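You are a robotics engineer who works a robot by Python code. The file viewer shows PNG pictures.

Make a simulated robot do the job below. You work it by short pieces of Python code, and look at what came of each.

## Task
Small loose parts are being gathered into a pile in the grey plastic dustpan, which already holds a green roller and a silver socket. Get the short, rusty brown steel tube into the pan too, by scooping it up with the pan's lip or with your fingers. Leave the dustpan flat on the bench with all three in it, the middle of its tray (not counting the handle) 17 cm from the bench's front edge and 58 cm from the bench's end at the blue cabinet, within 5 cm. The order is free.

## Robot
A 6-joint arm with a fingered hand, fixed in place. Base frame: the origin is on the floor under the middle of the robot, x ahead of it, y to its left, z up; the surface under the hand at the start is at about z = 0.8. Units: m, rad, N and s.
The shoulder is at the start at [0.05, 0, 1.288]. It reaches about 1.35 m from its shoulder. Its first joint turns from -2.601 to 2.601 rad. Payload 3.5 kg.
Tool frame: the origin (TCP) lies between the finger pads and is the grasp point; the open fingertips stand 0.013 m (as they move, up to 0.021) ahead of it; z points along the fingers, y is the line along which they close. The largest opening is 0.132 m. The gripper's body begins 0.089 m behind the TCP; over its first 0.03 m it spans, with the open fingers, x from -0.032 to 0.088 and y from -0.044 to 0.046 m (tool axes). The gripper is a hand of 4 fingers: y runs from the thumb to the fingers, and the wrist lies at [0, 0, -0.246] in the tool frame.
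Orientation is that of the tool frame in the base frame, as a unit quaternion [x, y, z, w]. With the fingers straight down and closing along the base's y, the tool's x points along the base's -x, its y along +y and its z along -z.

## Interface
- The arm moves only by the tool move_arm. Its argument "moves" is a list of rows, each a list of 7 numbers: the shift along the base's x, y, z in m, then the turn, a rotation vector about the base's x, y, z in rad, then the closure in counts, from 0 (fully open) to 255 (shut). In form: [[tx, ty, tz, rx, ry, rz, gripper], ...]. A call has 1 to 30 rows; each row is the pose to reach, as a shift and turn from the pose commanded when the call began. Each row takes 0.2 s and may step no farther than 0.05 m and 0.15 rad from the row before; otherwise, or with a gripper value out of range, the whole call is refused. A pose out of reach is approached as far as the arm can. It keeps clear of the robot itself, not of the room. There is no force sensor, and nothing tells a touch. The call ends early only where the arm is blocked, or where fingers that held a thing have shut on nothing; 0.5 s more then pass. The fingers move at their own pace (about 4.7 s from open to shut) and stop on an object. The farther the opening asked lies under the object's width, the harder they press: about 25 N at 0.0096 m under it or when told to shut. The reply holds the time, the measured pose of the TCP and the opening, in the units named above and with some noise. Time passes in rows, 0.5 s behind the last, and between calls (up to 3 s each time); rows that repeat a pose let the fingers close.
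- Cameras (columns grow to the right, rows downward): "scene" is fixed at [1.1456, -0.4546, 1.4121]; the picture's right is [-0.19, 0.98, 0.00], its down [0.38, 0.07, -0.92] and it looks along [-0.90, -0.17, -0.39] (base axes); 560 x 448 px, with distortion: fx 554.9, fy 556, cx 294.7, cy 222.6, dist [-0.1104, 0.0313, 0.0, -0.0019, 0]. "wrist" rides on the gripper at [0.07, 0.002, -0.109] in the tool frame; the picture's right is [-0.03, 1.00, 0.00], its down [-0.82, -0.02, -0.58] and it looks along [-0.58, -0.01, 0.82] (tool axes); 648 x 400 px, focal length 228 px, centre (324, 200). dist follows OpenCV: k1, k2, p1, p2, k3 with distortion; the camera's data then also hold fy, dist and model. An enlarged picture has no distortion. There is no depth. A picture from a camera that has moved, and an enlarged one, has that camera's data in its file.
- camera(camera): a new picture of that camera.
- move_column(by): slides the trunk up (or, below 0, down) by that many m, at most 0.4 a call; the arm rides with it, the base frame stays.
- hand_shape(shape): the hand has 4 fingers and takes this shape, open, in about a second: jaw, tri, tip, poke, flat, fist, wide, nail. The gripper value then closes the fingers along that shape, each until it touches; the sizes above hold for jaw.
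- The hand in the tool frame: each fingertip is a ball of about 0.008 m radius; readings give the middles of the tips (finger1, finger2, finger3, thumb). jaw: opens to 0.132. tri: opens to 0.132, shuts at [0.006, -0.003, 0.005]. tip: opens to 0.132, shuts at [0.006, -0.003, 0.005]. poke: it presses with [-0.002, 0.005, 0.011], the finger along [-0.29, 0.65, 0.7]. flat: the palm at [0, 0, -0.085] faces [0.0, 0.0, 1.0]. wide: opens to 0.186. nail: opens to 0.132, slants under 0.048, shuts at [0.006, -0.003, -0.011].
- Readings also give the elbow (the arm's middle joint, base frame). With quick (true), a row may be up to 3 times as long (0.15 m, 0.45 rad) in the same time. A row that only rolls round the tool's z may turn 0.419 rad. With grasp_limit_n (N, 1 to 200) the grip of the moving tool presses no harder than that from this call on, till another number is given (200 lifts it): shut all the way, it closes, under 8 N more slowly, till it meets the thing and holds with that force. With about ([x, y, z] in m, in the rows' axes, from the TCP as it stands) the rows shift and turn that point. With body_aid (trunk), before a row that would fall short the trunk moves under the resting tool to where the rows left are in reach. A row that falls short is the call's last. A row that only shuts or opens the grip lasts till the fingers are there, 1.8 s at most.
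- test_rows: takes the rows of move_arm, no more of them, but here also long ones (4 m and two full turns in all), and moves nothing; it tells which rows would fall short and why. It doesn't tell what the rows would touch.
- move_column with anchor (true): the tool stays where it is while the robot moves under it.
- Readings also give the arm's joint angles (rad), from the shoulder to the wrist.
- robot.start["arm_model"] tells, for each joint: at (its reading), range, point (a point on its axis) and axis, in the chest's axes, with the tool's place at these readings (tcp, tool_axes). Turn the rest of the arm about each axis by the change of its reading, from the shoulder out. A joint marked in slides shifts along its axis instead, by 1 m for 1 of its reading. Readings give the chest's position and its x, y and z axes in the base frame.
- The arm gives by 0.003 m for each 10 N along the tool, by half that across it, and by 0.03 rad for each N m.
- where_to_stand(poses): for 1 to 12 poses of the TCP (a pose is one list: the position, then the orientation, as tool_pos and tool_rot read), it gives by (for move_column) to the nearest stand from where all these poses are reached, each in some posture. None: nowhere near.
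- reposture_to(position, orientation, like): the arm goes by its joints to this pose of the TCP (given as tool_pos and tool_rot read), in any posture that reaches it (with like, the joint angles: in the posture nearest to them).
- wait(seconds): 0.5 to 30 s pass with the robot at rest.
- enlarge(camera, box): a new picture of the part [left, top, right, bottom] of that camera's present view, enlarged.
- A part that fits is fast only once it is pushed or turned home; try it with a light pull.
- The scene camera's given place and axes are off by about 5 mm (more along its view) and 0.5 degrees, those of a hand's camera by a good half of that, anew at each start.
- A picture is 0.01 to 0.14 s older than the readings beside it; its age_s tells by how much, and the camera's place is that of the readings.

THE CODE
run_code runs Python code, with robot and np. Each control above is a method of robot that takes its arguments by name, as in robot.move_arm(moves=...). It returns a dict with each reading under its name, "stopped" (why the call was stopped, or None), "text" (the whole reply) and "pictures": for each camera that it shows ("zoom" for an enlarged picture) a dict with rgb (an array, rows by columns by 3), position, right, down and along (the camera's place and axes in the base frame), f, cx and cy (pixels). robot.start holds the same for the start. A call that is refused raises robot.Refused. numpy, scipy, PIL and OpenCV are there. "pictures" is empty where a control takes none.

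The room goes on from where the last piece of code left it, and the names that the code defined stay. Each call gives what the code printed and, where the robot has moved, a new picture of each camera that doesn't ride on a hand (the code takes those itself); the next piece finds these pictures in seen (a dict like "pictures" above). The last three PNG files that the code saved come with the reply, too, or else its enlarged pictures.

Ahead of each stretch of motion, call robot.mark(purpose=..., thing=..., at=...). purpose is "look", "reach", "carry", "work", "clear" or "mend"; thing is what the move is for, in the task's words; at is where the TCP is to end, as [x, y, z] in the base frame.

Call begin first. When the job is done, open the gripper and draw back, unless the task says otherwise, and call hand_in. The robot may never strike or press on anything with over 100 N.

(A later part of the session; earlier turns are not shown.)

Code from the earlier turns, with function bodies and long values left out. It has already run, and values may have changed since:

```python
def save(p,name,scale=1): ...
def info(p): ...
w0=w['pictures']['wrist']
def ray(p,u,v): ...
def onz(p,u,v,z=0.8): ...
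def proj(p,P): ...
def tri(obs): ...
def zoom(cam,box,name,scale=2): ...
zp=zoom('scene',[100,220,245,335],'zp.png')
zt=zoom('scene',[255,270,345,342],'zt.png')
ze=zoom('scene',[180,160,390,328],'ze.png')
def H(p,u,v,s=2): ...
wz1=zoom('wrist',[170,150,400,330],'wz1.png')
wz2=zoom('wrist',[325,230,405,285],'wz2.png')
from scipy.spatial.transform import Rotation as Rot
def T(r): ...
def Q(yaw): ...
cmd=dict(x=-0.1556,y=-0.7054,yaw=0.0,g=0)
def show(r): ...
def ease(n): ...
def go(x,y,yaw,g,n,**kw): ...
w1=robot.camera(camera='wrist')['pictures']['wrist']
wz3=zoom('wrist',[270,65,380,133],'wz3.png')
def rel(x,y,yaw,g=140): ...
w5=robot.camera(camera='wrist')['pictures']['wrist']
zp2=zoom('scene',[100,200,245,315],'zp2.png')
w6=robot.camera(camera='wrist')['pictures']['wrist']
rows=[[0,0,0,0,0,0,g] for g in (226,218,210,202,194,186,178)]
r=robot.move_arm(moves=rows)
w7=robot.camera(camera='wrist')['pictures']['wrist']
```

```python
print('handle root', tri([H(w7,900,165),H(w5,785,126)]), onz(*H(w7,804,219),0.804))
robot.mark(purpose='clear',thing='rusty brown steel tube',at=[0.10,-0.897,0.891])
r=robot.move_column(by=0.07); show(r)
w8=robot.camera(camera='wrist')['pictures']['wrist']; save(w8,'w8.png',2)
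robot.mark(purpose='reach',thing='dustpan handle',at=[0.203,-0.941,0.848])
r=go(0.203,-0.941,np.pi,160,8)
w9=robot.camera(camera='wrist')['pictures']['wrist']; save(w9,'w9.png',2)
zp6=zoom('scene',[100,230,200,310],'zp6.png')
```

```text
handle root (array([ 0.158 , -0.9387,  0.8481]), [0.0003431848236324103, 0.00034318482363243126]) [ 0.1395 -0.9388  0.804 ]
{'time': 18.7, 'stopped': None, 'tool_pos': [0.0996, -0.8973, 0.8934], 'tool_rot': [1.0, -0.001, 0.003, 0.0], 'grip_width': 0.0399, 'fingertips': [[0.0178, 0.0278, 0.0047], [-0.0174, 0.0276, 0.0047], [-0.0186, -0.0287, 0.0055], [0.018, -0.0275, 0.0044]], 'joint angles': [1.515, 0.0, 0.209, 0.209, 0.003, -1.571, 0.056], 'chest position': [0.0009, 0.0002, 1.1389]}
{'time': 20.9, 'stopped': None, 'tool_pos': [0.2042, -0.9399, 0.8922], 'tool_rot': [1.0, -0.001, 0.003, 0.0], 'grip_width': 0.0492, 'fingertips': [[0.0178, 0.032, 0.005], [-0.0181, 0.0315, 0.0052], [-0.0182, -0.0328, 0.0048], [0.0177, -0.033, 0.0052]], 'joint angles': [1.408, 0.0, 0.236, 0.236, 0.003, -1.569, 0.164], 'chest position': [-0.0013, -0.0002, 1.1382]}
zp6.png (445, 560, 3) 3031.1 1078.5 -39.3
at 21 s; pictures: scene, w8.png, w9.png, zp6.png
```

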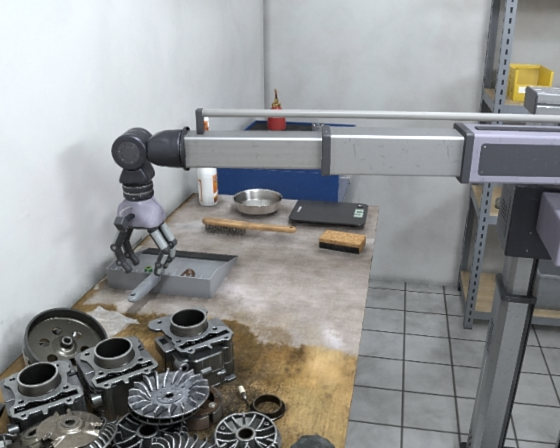

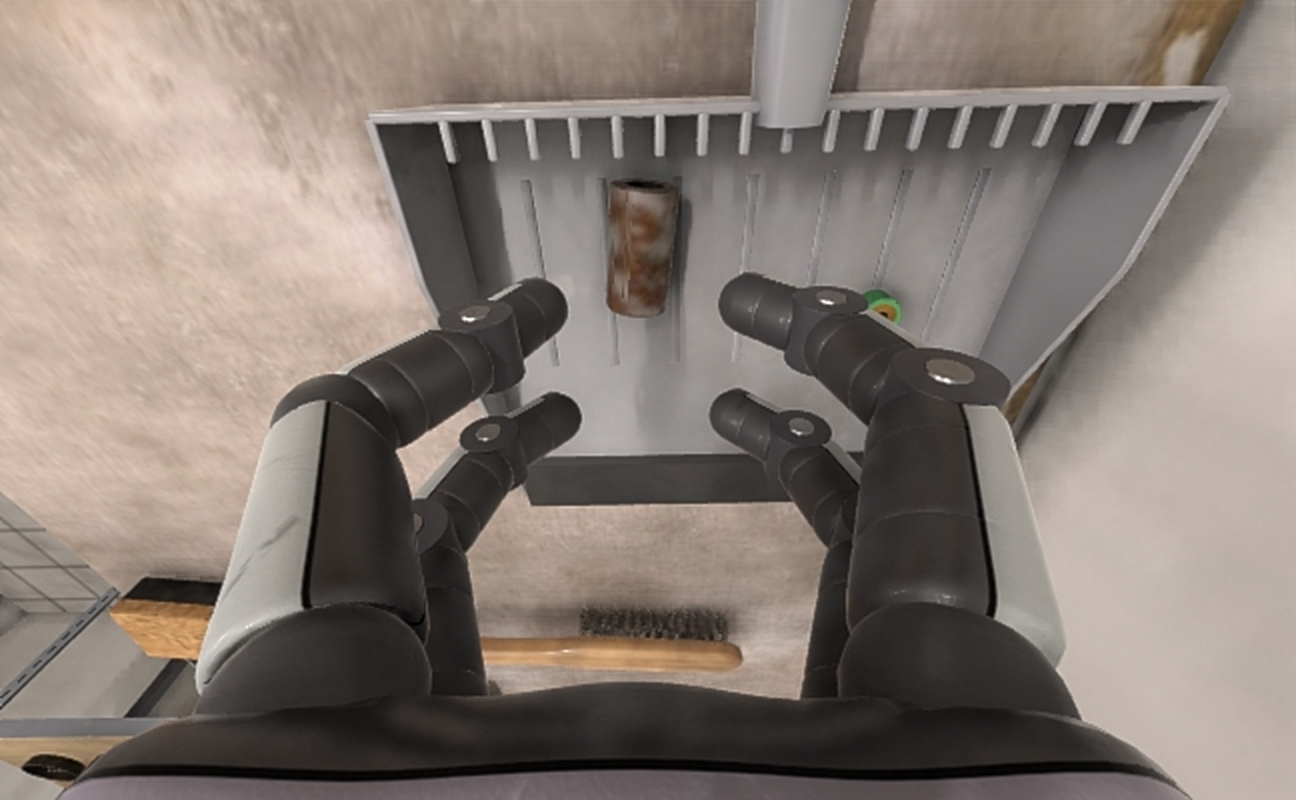

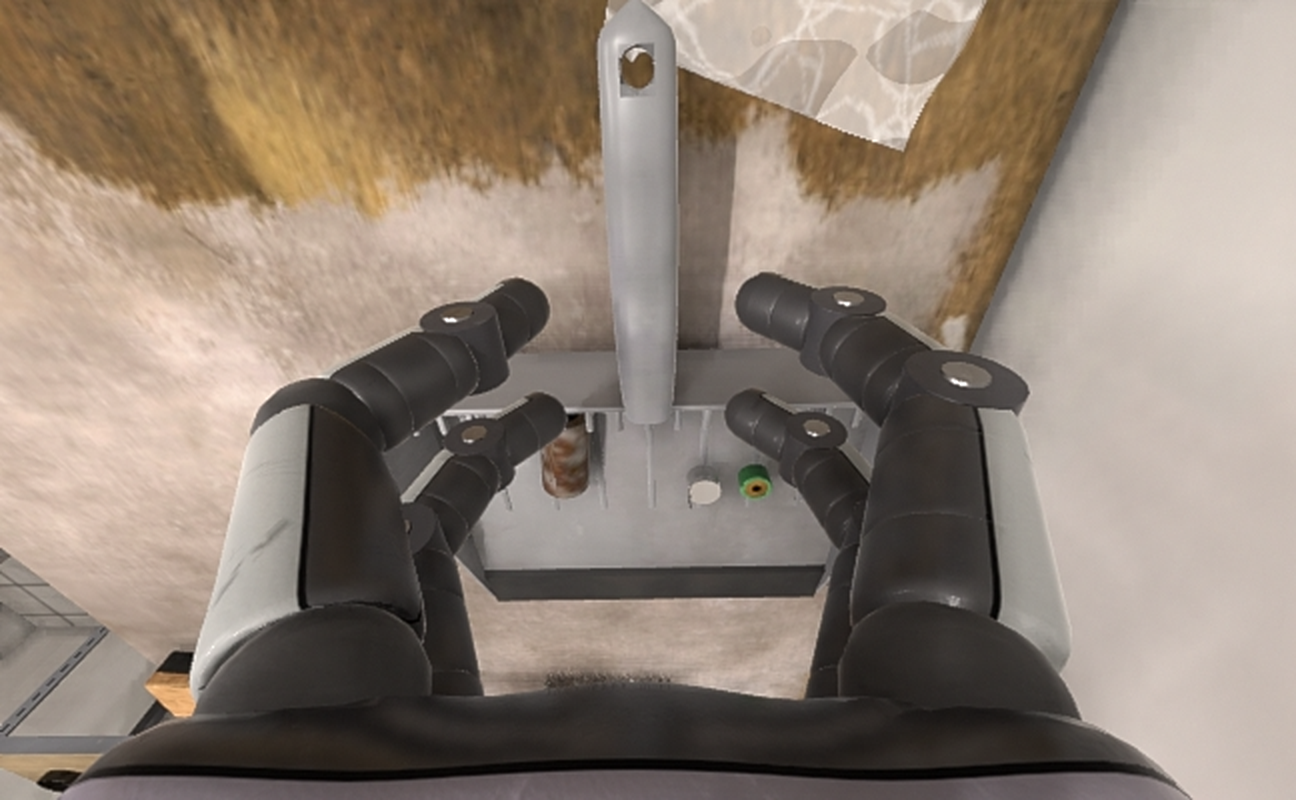

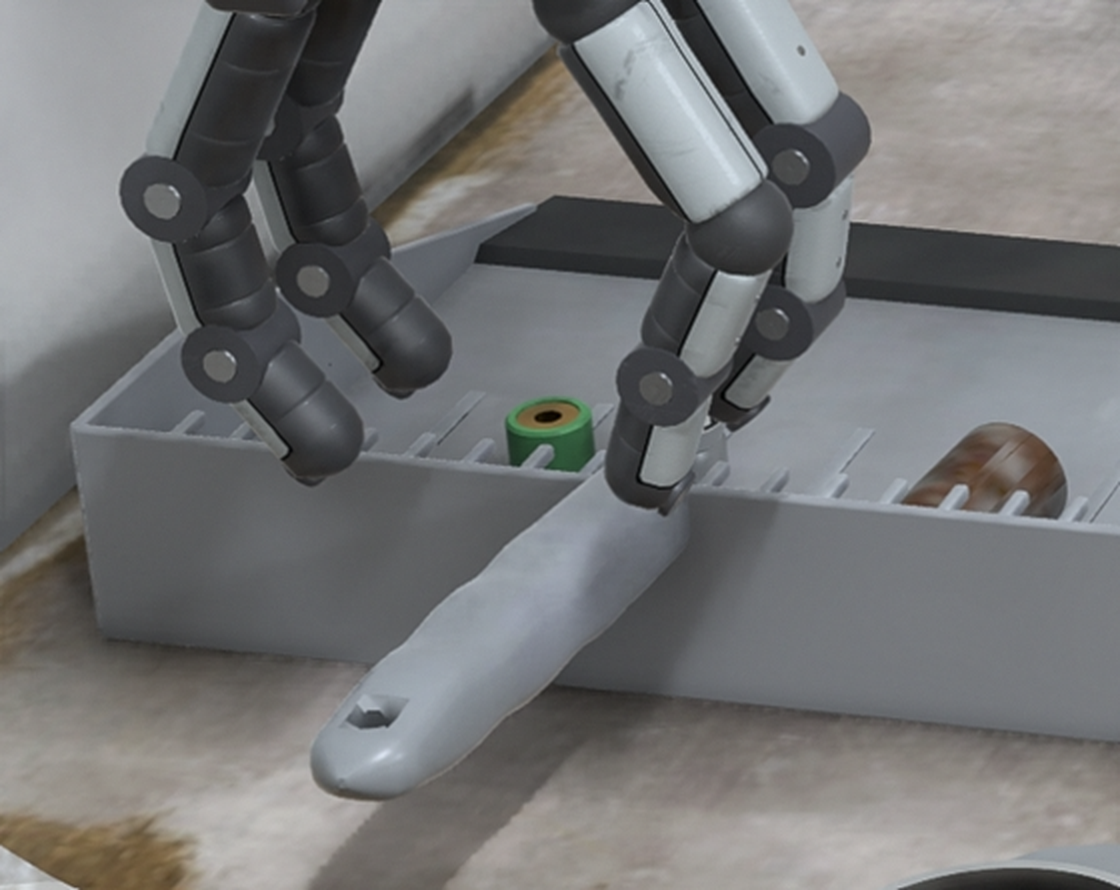

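```python
Rt=Rot.from_quat(r['tool_rot']); tips=[np.array(r['tool_pos'])+Rt.apply(t) for t in r['fingertips']]
for t,uv in zip(tips,[(317,432),(411,350),None,(650,465)]):
    print(t,(proj(zp6,t)+0.5)*2-0.5,uv)
for uv in ((520,307),(766,301),(543,416),(749,412)): print('tip',onz(*H(w9,*uv),0.887))
d=np.mean([(proj(zp6,tips[i])+0.5)*2-0.5-np.array(uv) for i,uv in((0,(317,432)),(1,(411,350)),(3,(650,465)))],0); print(d)
print('tip',tri([H(w9,636,-2),H(zp6,340+d[0],783+d[1])]))
print('hole',tri([H(w9,637,70),H(zp6,375+d[0],712+d[1])]),tri([H(w9,637,70),H(wz1,389,692)]))
print('root',tri([H(w9,648,423),H(w7,900,165),H(w8,790,128)]))
print('rootside',tri([H(w9,625,419),H(w7,842,158),H(w8,758,124)]),tri([H(w9,671,418),H(w7,960,158),H(w8,822,124)]))
for v,(a,b) in {100:(600,677),200:(606,678),300:(612,678),380:(620,674)}.items():
    print(onz(*H(w9,a,v),0.845),onz(*H(w9,b,v),0.845))
print('lip',onz(*H(w9,499,600),0.801),onz(*H(w9,814,595),0.801),'back bottom',onz(*H(w9,560,351),0.801),onz(*H(w9,760,348),0.801))
print('cyl foot',onz(*H(wz1,760,660),0.801),onz(*H(wz1,712,667),0.801),onz(*H(wz1,660,700),0.801),onz(*H(wz1,865,720),0.801))
print('ring',onz(*H(w1,281,225),0.801),'plug',onz(*H(w1,252,125),0.805))
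```

```text
[ 0.222  -0.9719  0.8873] [371.3807 414.2277] (317, 432)
[ 0.1861 -0.9714  0.8869] [459.7493 331.0514] (411, 350)
[ 0.1861 -0.9071  0.8873] [775.3982 358.2069] None
[ 0.222  -0.9069  0.8871] [699.1658 446.2551] (650, 465)
tip [ 0.2268 -0.9069  0.887 ]
tip [ 0.2268 -0.9714  0.887 ]
tip [ 0.191  -0.9073  0.887 ]
tip [ 0.1908 -0.9706  0.887 ]
[ 50.7653 -18.4886]
tip (array([ 0.2906, -0.939 ,  0.8558]), [0.0005057839937853533, 0.0005057839937853761])
hole (array([ 0.2765, -0.9386,  0.8622]), [0.0007376389012433523, 0.000737638901243584]) (array([ 0.2762, -0.9407,  0.8599]), [0.0016219692483036264, 0.0016219692483033538])
root (array([ 0.1574, -0.9388,  0.8484]), [0.00012097804150261373, 0.0008850332980519249, 0.0008241920395645613])
rootside (array([ 0.1587, -0.9295,  0.8472]), [0.00042118124591193146, 0.0007707385275893957, 0.000949653607955919]) (array([ 0.1581, -0.9486,  0.8466]), [0.00030838604665582727, 0.0007974248126305083, 0.0008883601611228502])
[ 0.2705 -0.9282  0.845 ] [ 0.27  -0.95   0.845]
[ 0.2442 -0.9278  0.845 ] [ 0.2436 -0.9505  0.845 ]
[ 0.2107 -0.9273  0.845 ] [ 0.2101 -0.9509  0.845 ]
[ 0.1768 -0.928   0.845 ] [ 0.1762 -0.9496  0.845 ]
lip [-0.0476 -0.8191  0.801 ] [-0.0477 -1.0589  0.801 ] back bottom [ 0.1666 -0.8955  0.801 ] [ 0.1657 -0.994   0.801 ]
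cyl foot [ 0.3478 -0.7551  0.801 ] [ 0.3545 -0.785   0.801 ] [ 0.3907 -0.8213  0.801 ] [ 0.4182 -0.6913  0.801 ]
ring [ 0.4512 -0.6099  0.801 ] plug [ 0.4365 -0.6728  0.805 ]
at 21 s; pictures: none, as the robot has not moved
```

```python
from scipy.optimize import least_squares
# joint adjustment: scene pose offset (6) + wrist mount offset (6) + points
def adj(p,x):
    q=dict(p); B=np.array([p['right'],p['down'],p['along']]).T
    v=x[:6] if abs(p['position'][0]-1.1456)<1e-3 else x[6:12]
    B2=B@Rot.from_rotvec(v[3:]).as_matrix()
    q['position']=p['position']+B@v[:3]; q['right'],q['down'],q['along']=B2.T; return q
pts={'lipR':[H(zp,1070,276),H(wz1,526,64),H(w9,499,600),H(w8,530,505),H(w7,501,611)],
'lipL':[H(zp,384,214),H(w0,233,335),H(w9,814,595)],
'topR':[H(zp,853,453),H(wz1,588,527),H(w5,381,119),H(w7,148,148)],
'topL':[H(zp,56,373),H(w5,1207,92)],
'scr1':[H(zt,577,707),H(wz2,693,592),H(wz3,226,511)],
'scr2':[H(zt,500,715),H(wz2,622,611),H(wz3,176,413)],
'sp1':[H(ze,779,368),H(w0,783,120),H(w1,1222,194)],
'sp2':[H(ze,987,399),H(w0,953,151)],
'sp3':[H(ze,952,445),H(w0,908,250),H(w5,120,603)],
'bh':[H(ze,593,355),H(w0,644,188)],
'hole':[H(zp,261,571),H(wz1,389,692),H(w9,637,70)],
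'roller':[H(zp,383,366),H(w5,876,312),H(w6,976,414),H(w9,756,488)]}
fixed=[(tips[0],H(zp6,317,432)),(tips[1],H(zp6,411,350)),(tips[3],H(zp6,650,465)),(tips[3],H(w9,520,307)),(tips[0],H(w9,766,301)),(tips[2],H(w9,543,416)),(tips[1],H(w9,749,412))]
names=list(pts); X0=np.concatenate([np.zeros(12)]+[tri(pts[n])[0] for n in names])
def res(x):
    o=list(x[:3]/0.006)+list(x[3:6]/0.009)+list(x[6:9]/0.003)+list(x[9:12]/0.005)
    def e(P,ob):
        p,u,v=ob; oo,dd=ray(adj(p,x),u,v); w=P-oo; return list((w-dd*(w@dd))/0.0012)
    for i,n in enumerate(names):
        for ob in pts[n]: o+=e(x[12+3*i:15+3*i],ob)
    for P,ob in fixed: o+=e(P,ob)
    return np.array(o)
S=least_squares(res,X0,loss='soft_l1'); XC=S.x[:12]; print(XC,S.cost)
for i,n in enumerate(names): print(n,S.x[12+3*i:15+3*i])
def onzc(p,u,v,z=0.8): 
    p,u,v=H(p,u,v); return onz(adj(p,XC),u,v,z)
for z in (0.8,0.802):
    print('corners',onzc(ze,1058,243,z),onzc(ze,73,174,z),'front',onzc(ze,971,885,z),onzc(w1,600,357,z),onzc(w0,822,575,z))
```

```text
[ 0.0037 -0.0023 -0.0008  0.0029  0.0043 -0.0055  0.0003  0.0041  0.0008
  0.005   0.0012 -0.0017] 9.340363128857621
lipR [-0.0524 -0.8187  0.8016]
lipL [-0.0523 -1.0607  0.8005]
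topR [ 0.16   -0.8186  0.8491]
topL [ 0.1603 -1.06    0.8488]
scr1 [ 0.2322 -0.6076  0.8028]
scr2 [ 0.237  -0.6191  0.8028]
sp1 [-0.2    -0.6186  0.8272]
sp2 [-0.1808 -0.5122  0.8289]
sp3 [-0.1205 -0.5243  0.8303]
bh [-0.1664 -0.7066  0.8414]
hole [ 0.2739 -0.9392  0.8615]
roller [ 0.0789 -0.9994  0.8157]
corners [-0.4799 -0.4906  0.8   ] [-0.4748 -1.0962  0.8   ] front [ 0.2042 -0.4894  0.8   ] [ 0.2264 -0.4897  0.8   ] [ 0.3061 -0.4909  0.8   ]
corners [-0.4746 -0.4905  0.802 ] [-0.4695 -1.0941  0.802 ] front [ 0.2073 -0.4892  0.802 ] [ 0.2261 -0.4908  0.802 ] [ 0.3031 -0.4921  0.802 ]
at 21 s; pictures: none, as the robot has not moved
```

```python
robot.mark(purpose='reach',thing='dustpan handle',at=[0.203,-0.941,0.850])
r=robot.move_column(by=-0.0415); show(r)
r=robot.move_arm(moves=[[0,0,0,0,0,0,228]],grasp_limit_n=16); cmd.update(g=228); show(r)
w10=robot.camera(camera='wrist')['pictures']['wrist']; save(w10,'w10.png',2)
zp7=zoom('scene',[100,230,200,310],'zp7.png')
```

```text
{'time': 21.8, 'stopped': None, 'tool_pos': [0.2036, -0.9402, 0.848], 'tool_rot': [1.0, 0.0, 0.003, 0.0], 'grip_width': 0.0492, 'fingertips': [[0.0178, 0.032, 0.005], [-0.0181, 0.0315, 0.0052], [-0.0182, -0.0328, 0.0048], [0.0177, -0.033, 0.0052]], 'joint angles': [1.408, 0.0, 0.236, 0.236, 0.003, -1.569, 0.162], 'chest position': [-0.0003, -0.0004, 1.0958]}
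{'time': 23.0, 'stopped': None, 'tool_pos': [0.2047, -0.9397, 0.8491], 'tool_rot': [1.0, 0.0, 0.003, 0.0], 'grip_width': 0.0204, 'fingertips': [[0.018, 0.016, 0.0037], [-0.0174, 0.0153, 0.0042], [-0.0174, -0.0161, 0.0044], [0.0181, -0.0162, 0.0042]], 'joint angles': [1.408, 0.0, 0.236, 0.236, 0.003, -1.571, 0.162], 'chest position': [0.0003, -0.0002, 1.0952]}
zp7.png (445, 560, 3) 3031.1 1078.5 -39.3
at 23 s; pictures: scene, w10.png, zp7.png
```

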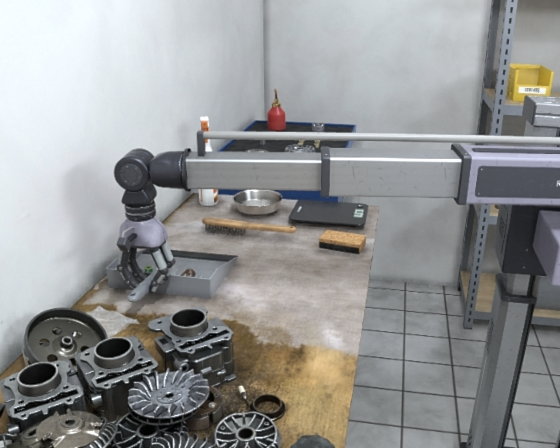

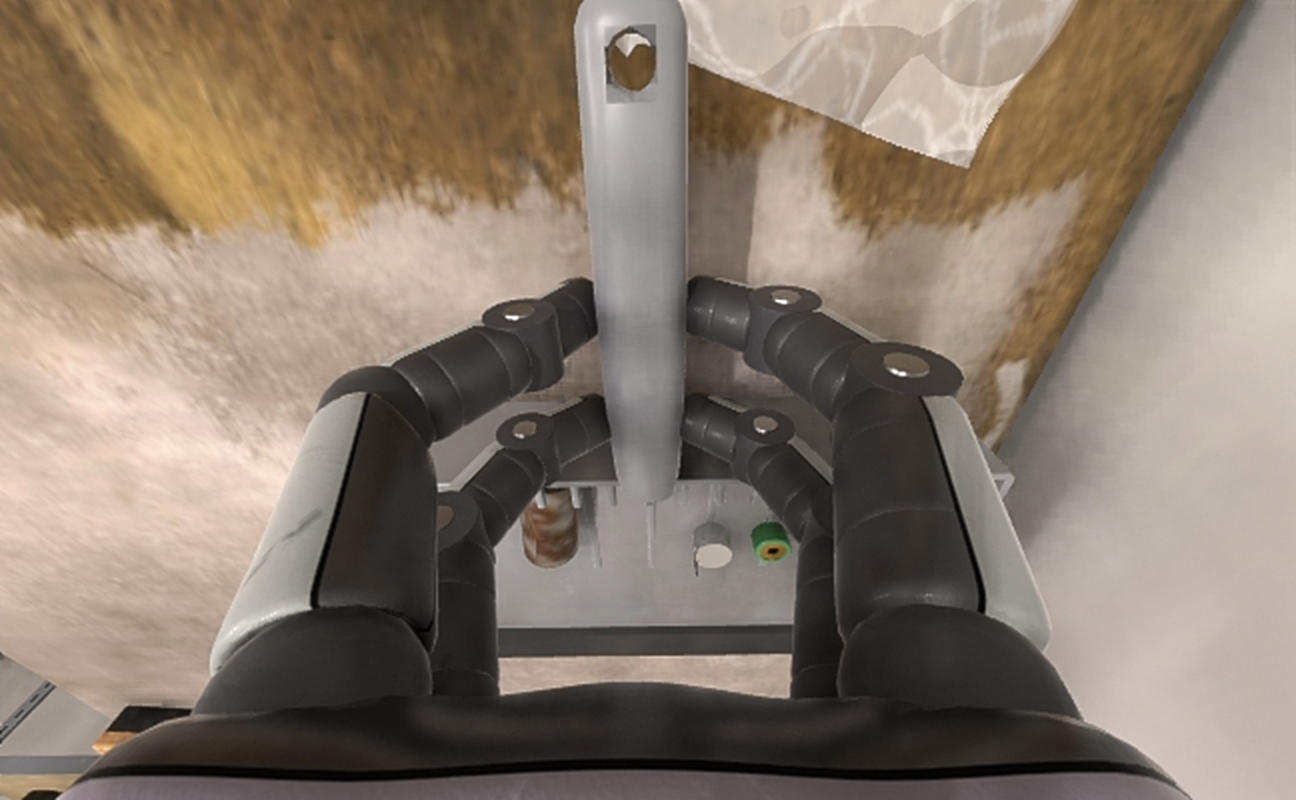

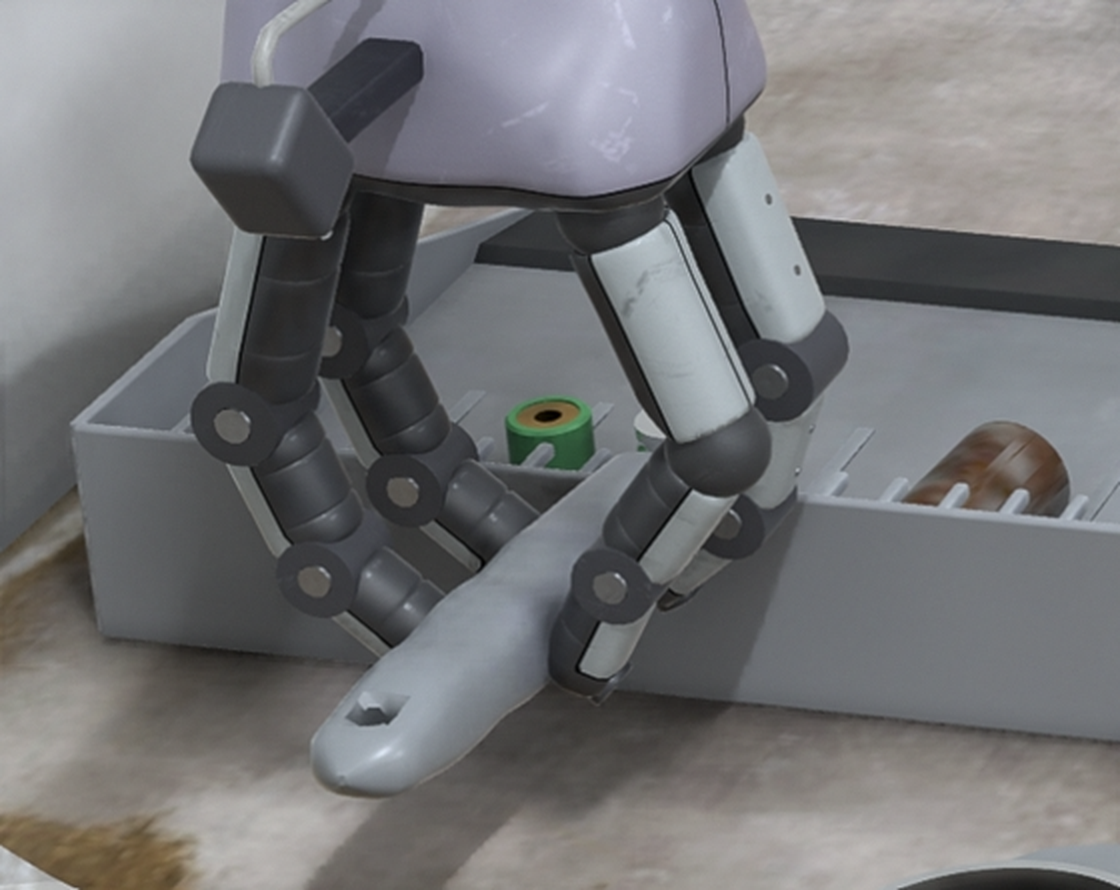

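```python
robot.mark(purpose='carry',thing='dustpan',at=[0.255,-0.662,0.849])
rows=[[float(0.052*s*s),float(0.279*s),0,0,0,0,228] for s in ease(24)]
t=robot.test_rows(moves=rows)['text']; print(t)
if t.startswith('every row'):
    r=robot.move_arm(moves=rows); cmd.update(x=0.255,y=-0.662); show(r)
w11=robot.camera(camera='wrist')['pictures']['wrist']; save(w11,'w11.png',2)
zp8=zoom('scene',[180,220,380,380],'zp8.png')
```

```text
every row is in reach
fingertips at the last pose, as now bent (base frame): [[0.274, -0.677, 0.846], [0.238, -0.677, 0.846], [0.238, -0.645, 0.846], [0.274, -0.645, 0.846]]
{'time': 28.1, 'stopped': None, 'tool_pos': [0.2586, -0.6625, 0.8505], 'tool_rot': [1.0, 0.002, 0.002, 0.0], 'grip_width': 0.0204, 'fingertips': [[0.018, 0.016, 0.0037], [-0.0174, 0.0153, 0.0042], [-0.0174, -0.0161, 0.0044], [0.0181, -0.0162, 0.0042]], 'joint angles': [1.269, 0.0, 0.106, 0.106, 0.003, -1.569, 0.3], 'chest position': [0.0004, -0.0001, 1.0953]}
zp8.png (445, 560, 3) 1528.2 320.7 7.1
at 28 s; pictures: scene, w11.png, zp8.png
```

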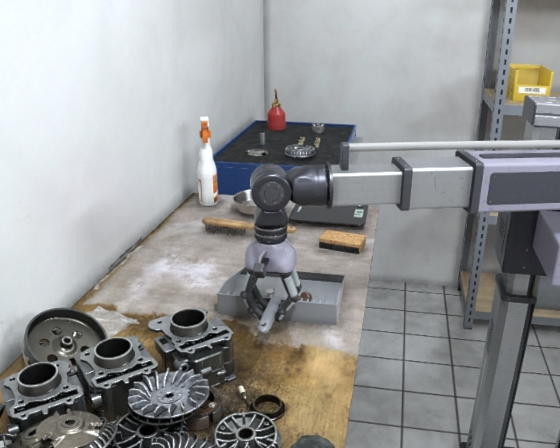

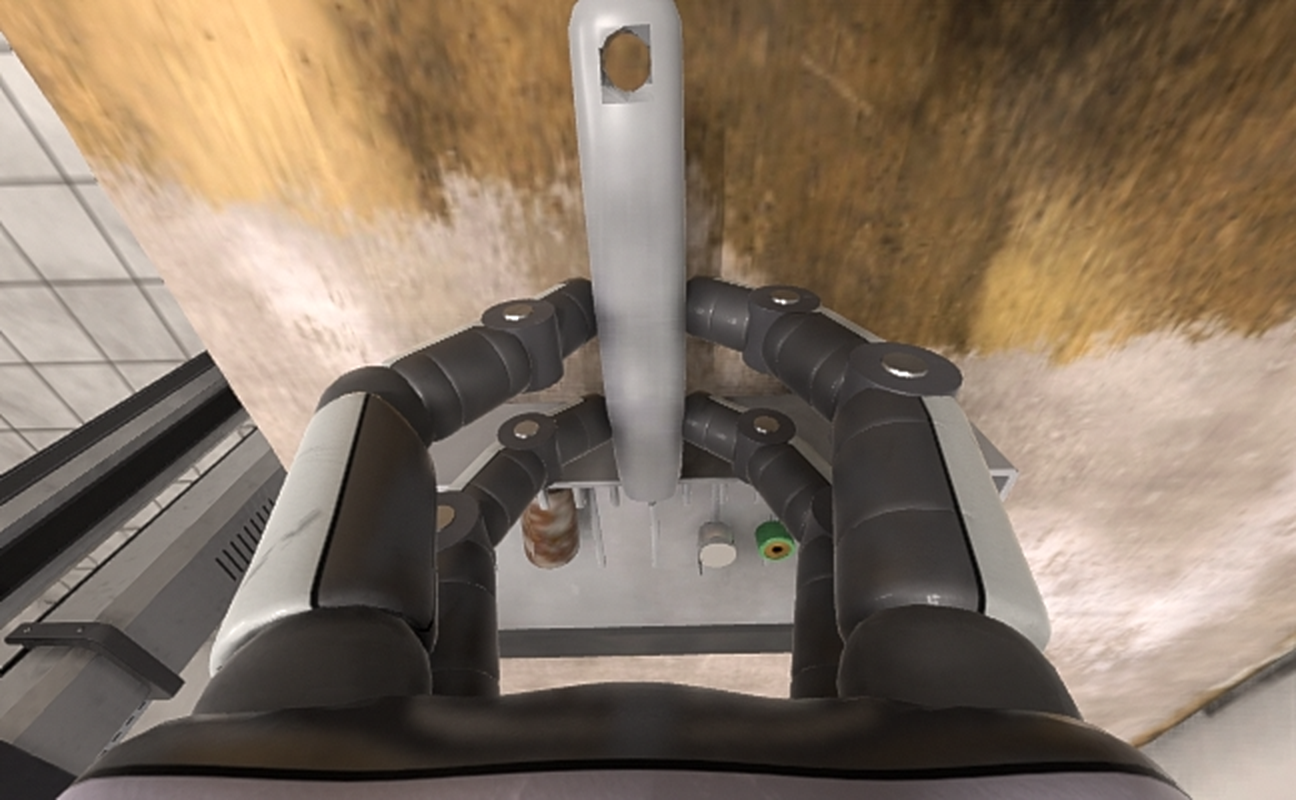

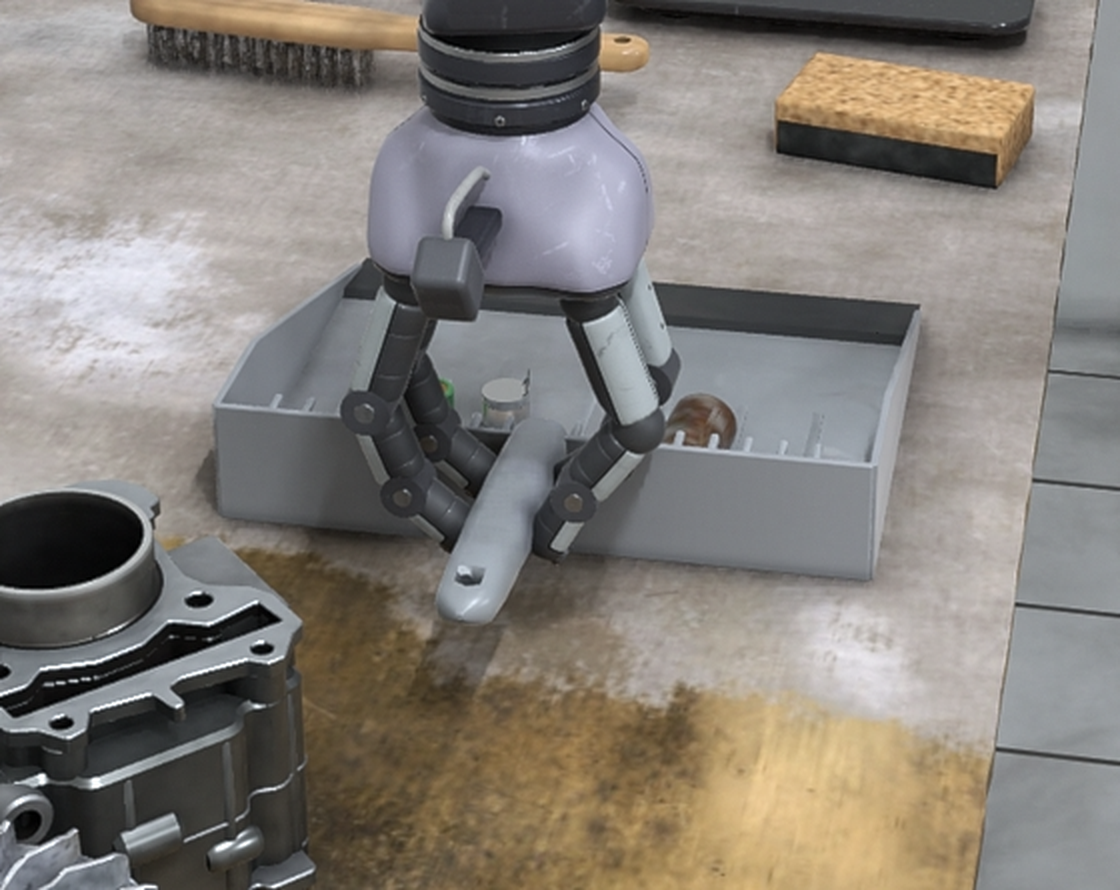

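```python
lipR=onzc(zp8,921,305,0.802); bL=onzc(zp8,220,515,0.802); bR=onzc(zp8,871,579,0.802)
mid=(lipR+bL)/2; print(lipR,bL,bR,mid,'from front',-0.4905-mid[1],'from end',mid[0]+0.474)
if np.hypot(-0.4905-mid[1]-0.17,mid[0]+0.474-0.58)<0.02:
    robot.mark(purpose='clear',thing='dustpan',at=[0.255,-0.662,1.0])
    r=robot.move_arm(moves=[[0,0,0,0,0,0,130]]); cmd.update(g=130); show(r)
    r=robot.move_column(by=0.15); show(r)
w12=robot.camera(camera='wrist')['pictures']['wrist']; save(w12,'w12.png',2)
zp9=zoom('scene',[180,220,380,380],'zp9.png')
```

```text
[-0.002  -0.5457  0.802 ] [ 0.2146 -0.7843  0.802 ] [ 0.2092 -0.5416  0.802 ] [ 0.1063 -0.665   0.802 ] from front 0.1744998902331722 from end 0.5803066133085559
{'time': 29.7, 'stopped': None, 'tool_pos': [0.2585, -0.6625, 0.8506], 'tool_rot': [1.0, 0.0, 0.001, 0.001], 'grip_width': 0.064, 'fingertips': [[0.0179, 0.0407, 0.006], [-0.0179, 0.0392, 0.0052], [-0.018, -0.0404, 0.0045], [0.0179, -0.0397, 0.0057]], 'joint angles': [1.269, 0.0, 0.106, 0.106, 0.003, -1.569, 0.304], 'chest position': [0.0003, 0.0, 1.0953]}
{'time': 31.9, 'stopped': None, 'tool_pos': [0.2579, -0.6623, 1.0005], 'tool_rot': [1.0, 0.001, 0.001, 0.001], 'grip_width': 0.064, 'fingertips': [[0.0179, 0.0407, 0.006], [-0.0179, 0.0392, 0.0052], [-0.018, -0.0404, 0.0045], [0.0179, -0.0397, 0.0057]], 'joint angles': [1.267, 0.0, 0.106, 0.106, 0.003, -1.569, 0.304], 'chest position': [-0.0002, -0.001, 1.2462]}
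zp9.png (445, 560, 3) 1528.2 320.7 7.1
at 32 s; pictures: scene, w12.png, zp9.png
```

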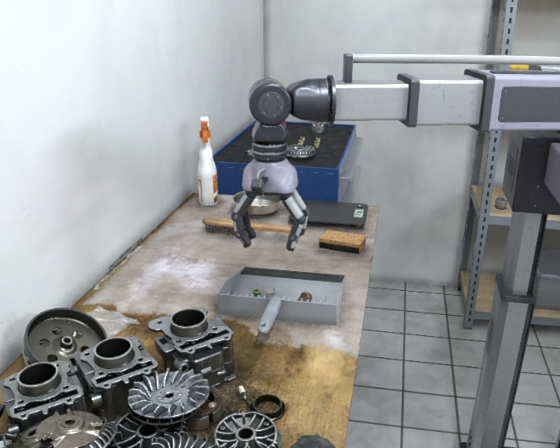

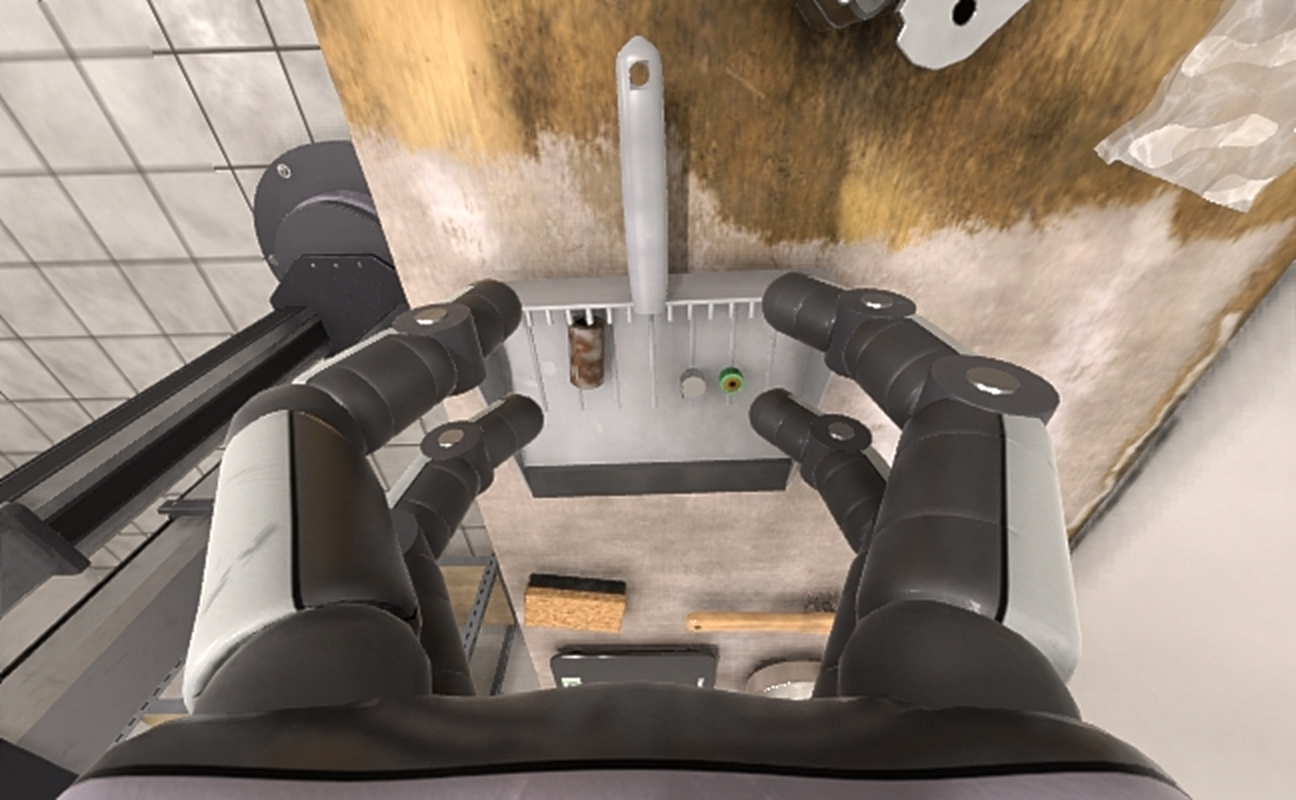

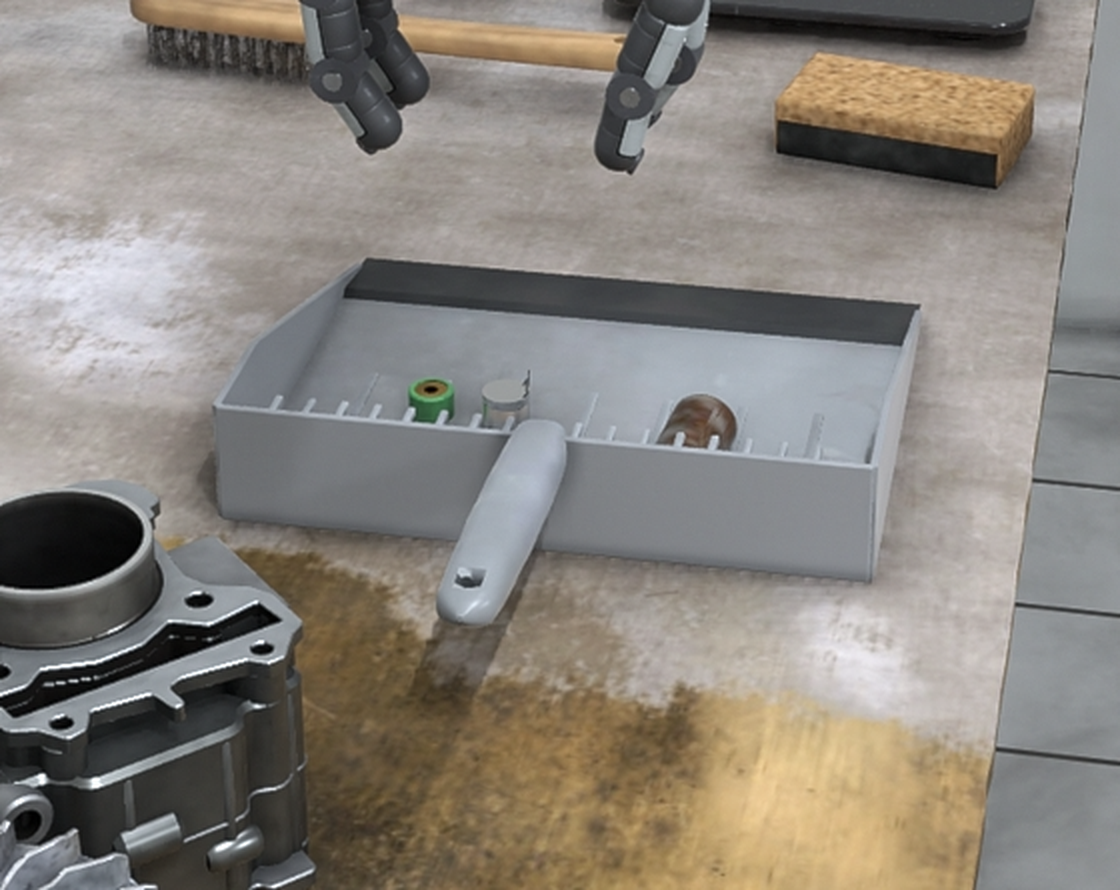

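```python
C=[onzc(zp9,*uv,0.802) for uv in((921,305),(365,258),(220,517),(871,581))]; m=np.mean(C,0); print(C,m,-0.4905-m[1],m[0]+0.474)
print('wrist lip',onzc(w12,533,497,0.802),onzc(w12,786,490,0.802),'back',onzc(w12,700,273,0.802),'edge',onzc(w12,322,50,0.802),onzc(w12,510,600,0.802))
```

```text
[array([-0.002 , -0.5457,  0.802 ]), array([ 0.0034, -0.7874,  0.802 ]), array([ 0.216 , -0.7838,  0.802 ]), array([ 0.2105, -0.5414,  0.802 ])] [ 0.107  -0.6646  0.802 ] 0.17410105348296673 0.5809611575147495
wrist lip [ 0.0001 -0.5439  0.802 ] [ 0.0032 -0.7858  0.802 ] back [ 0.2159 -0.6957  0.802 ] edge [ 0.3427 -0.4887  0.802 ] [-0.1714 -0.4876  0.802 ]
at 32 s; pictures: none, as the robot has not moved
```

Request:
hand_in()

```text
Handed in.
```

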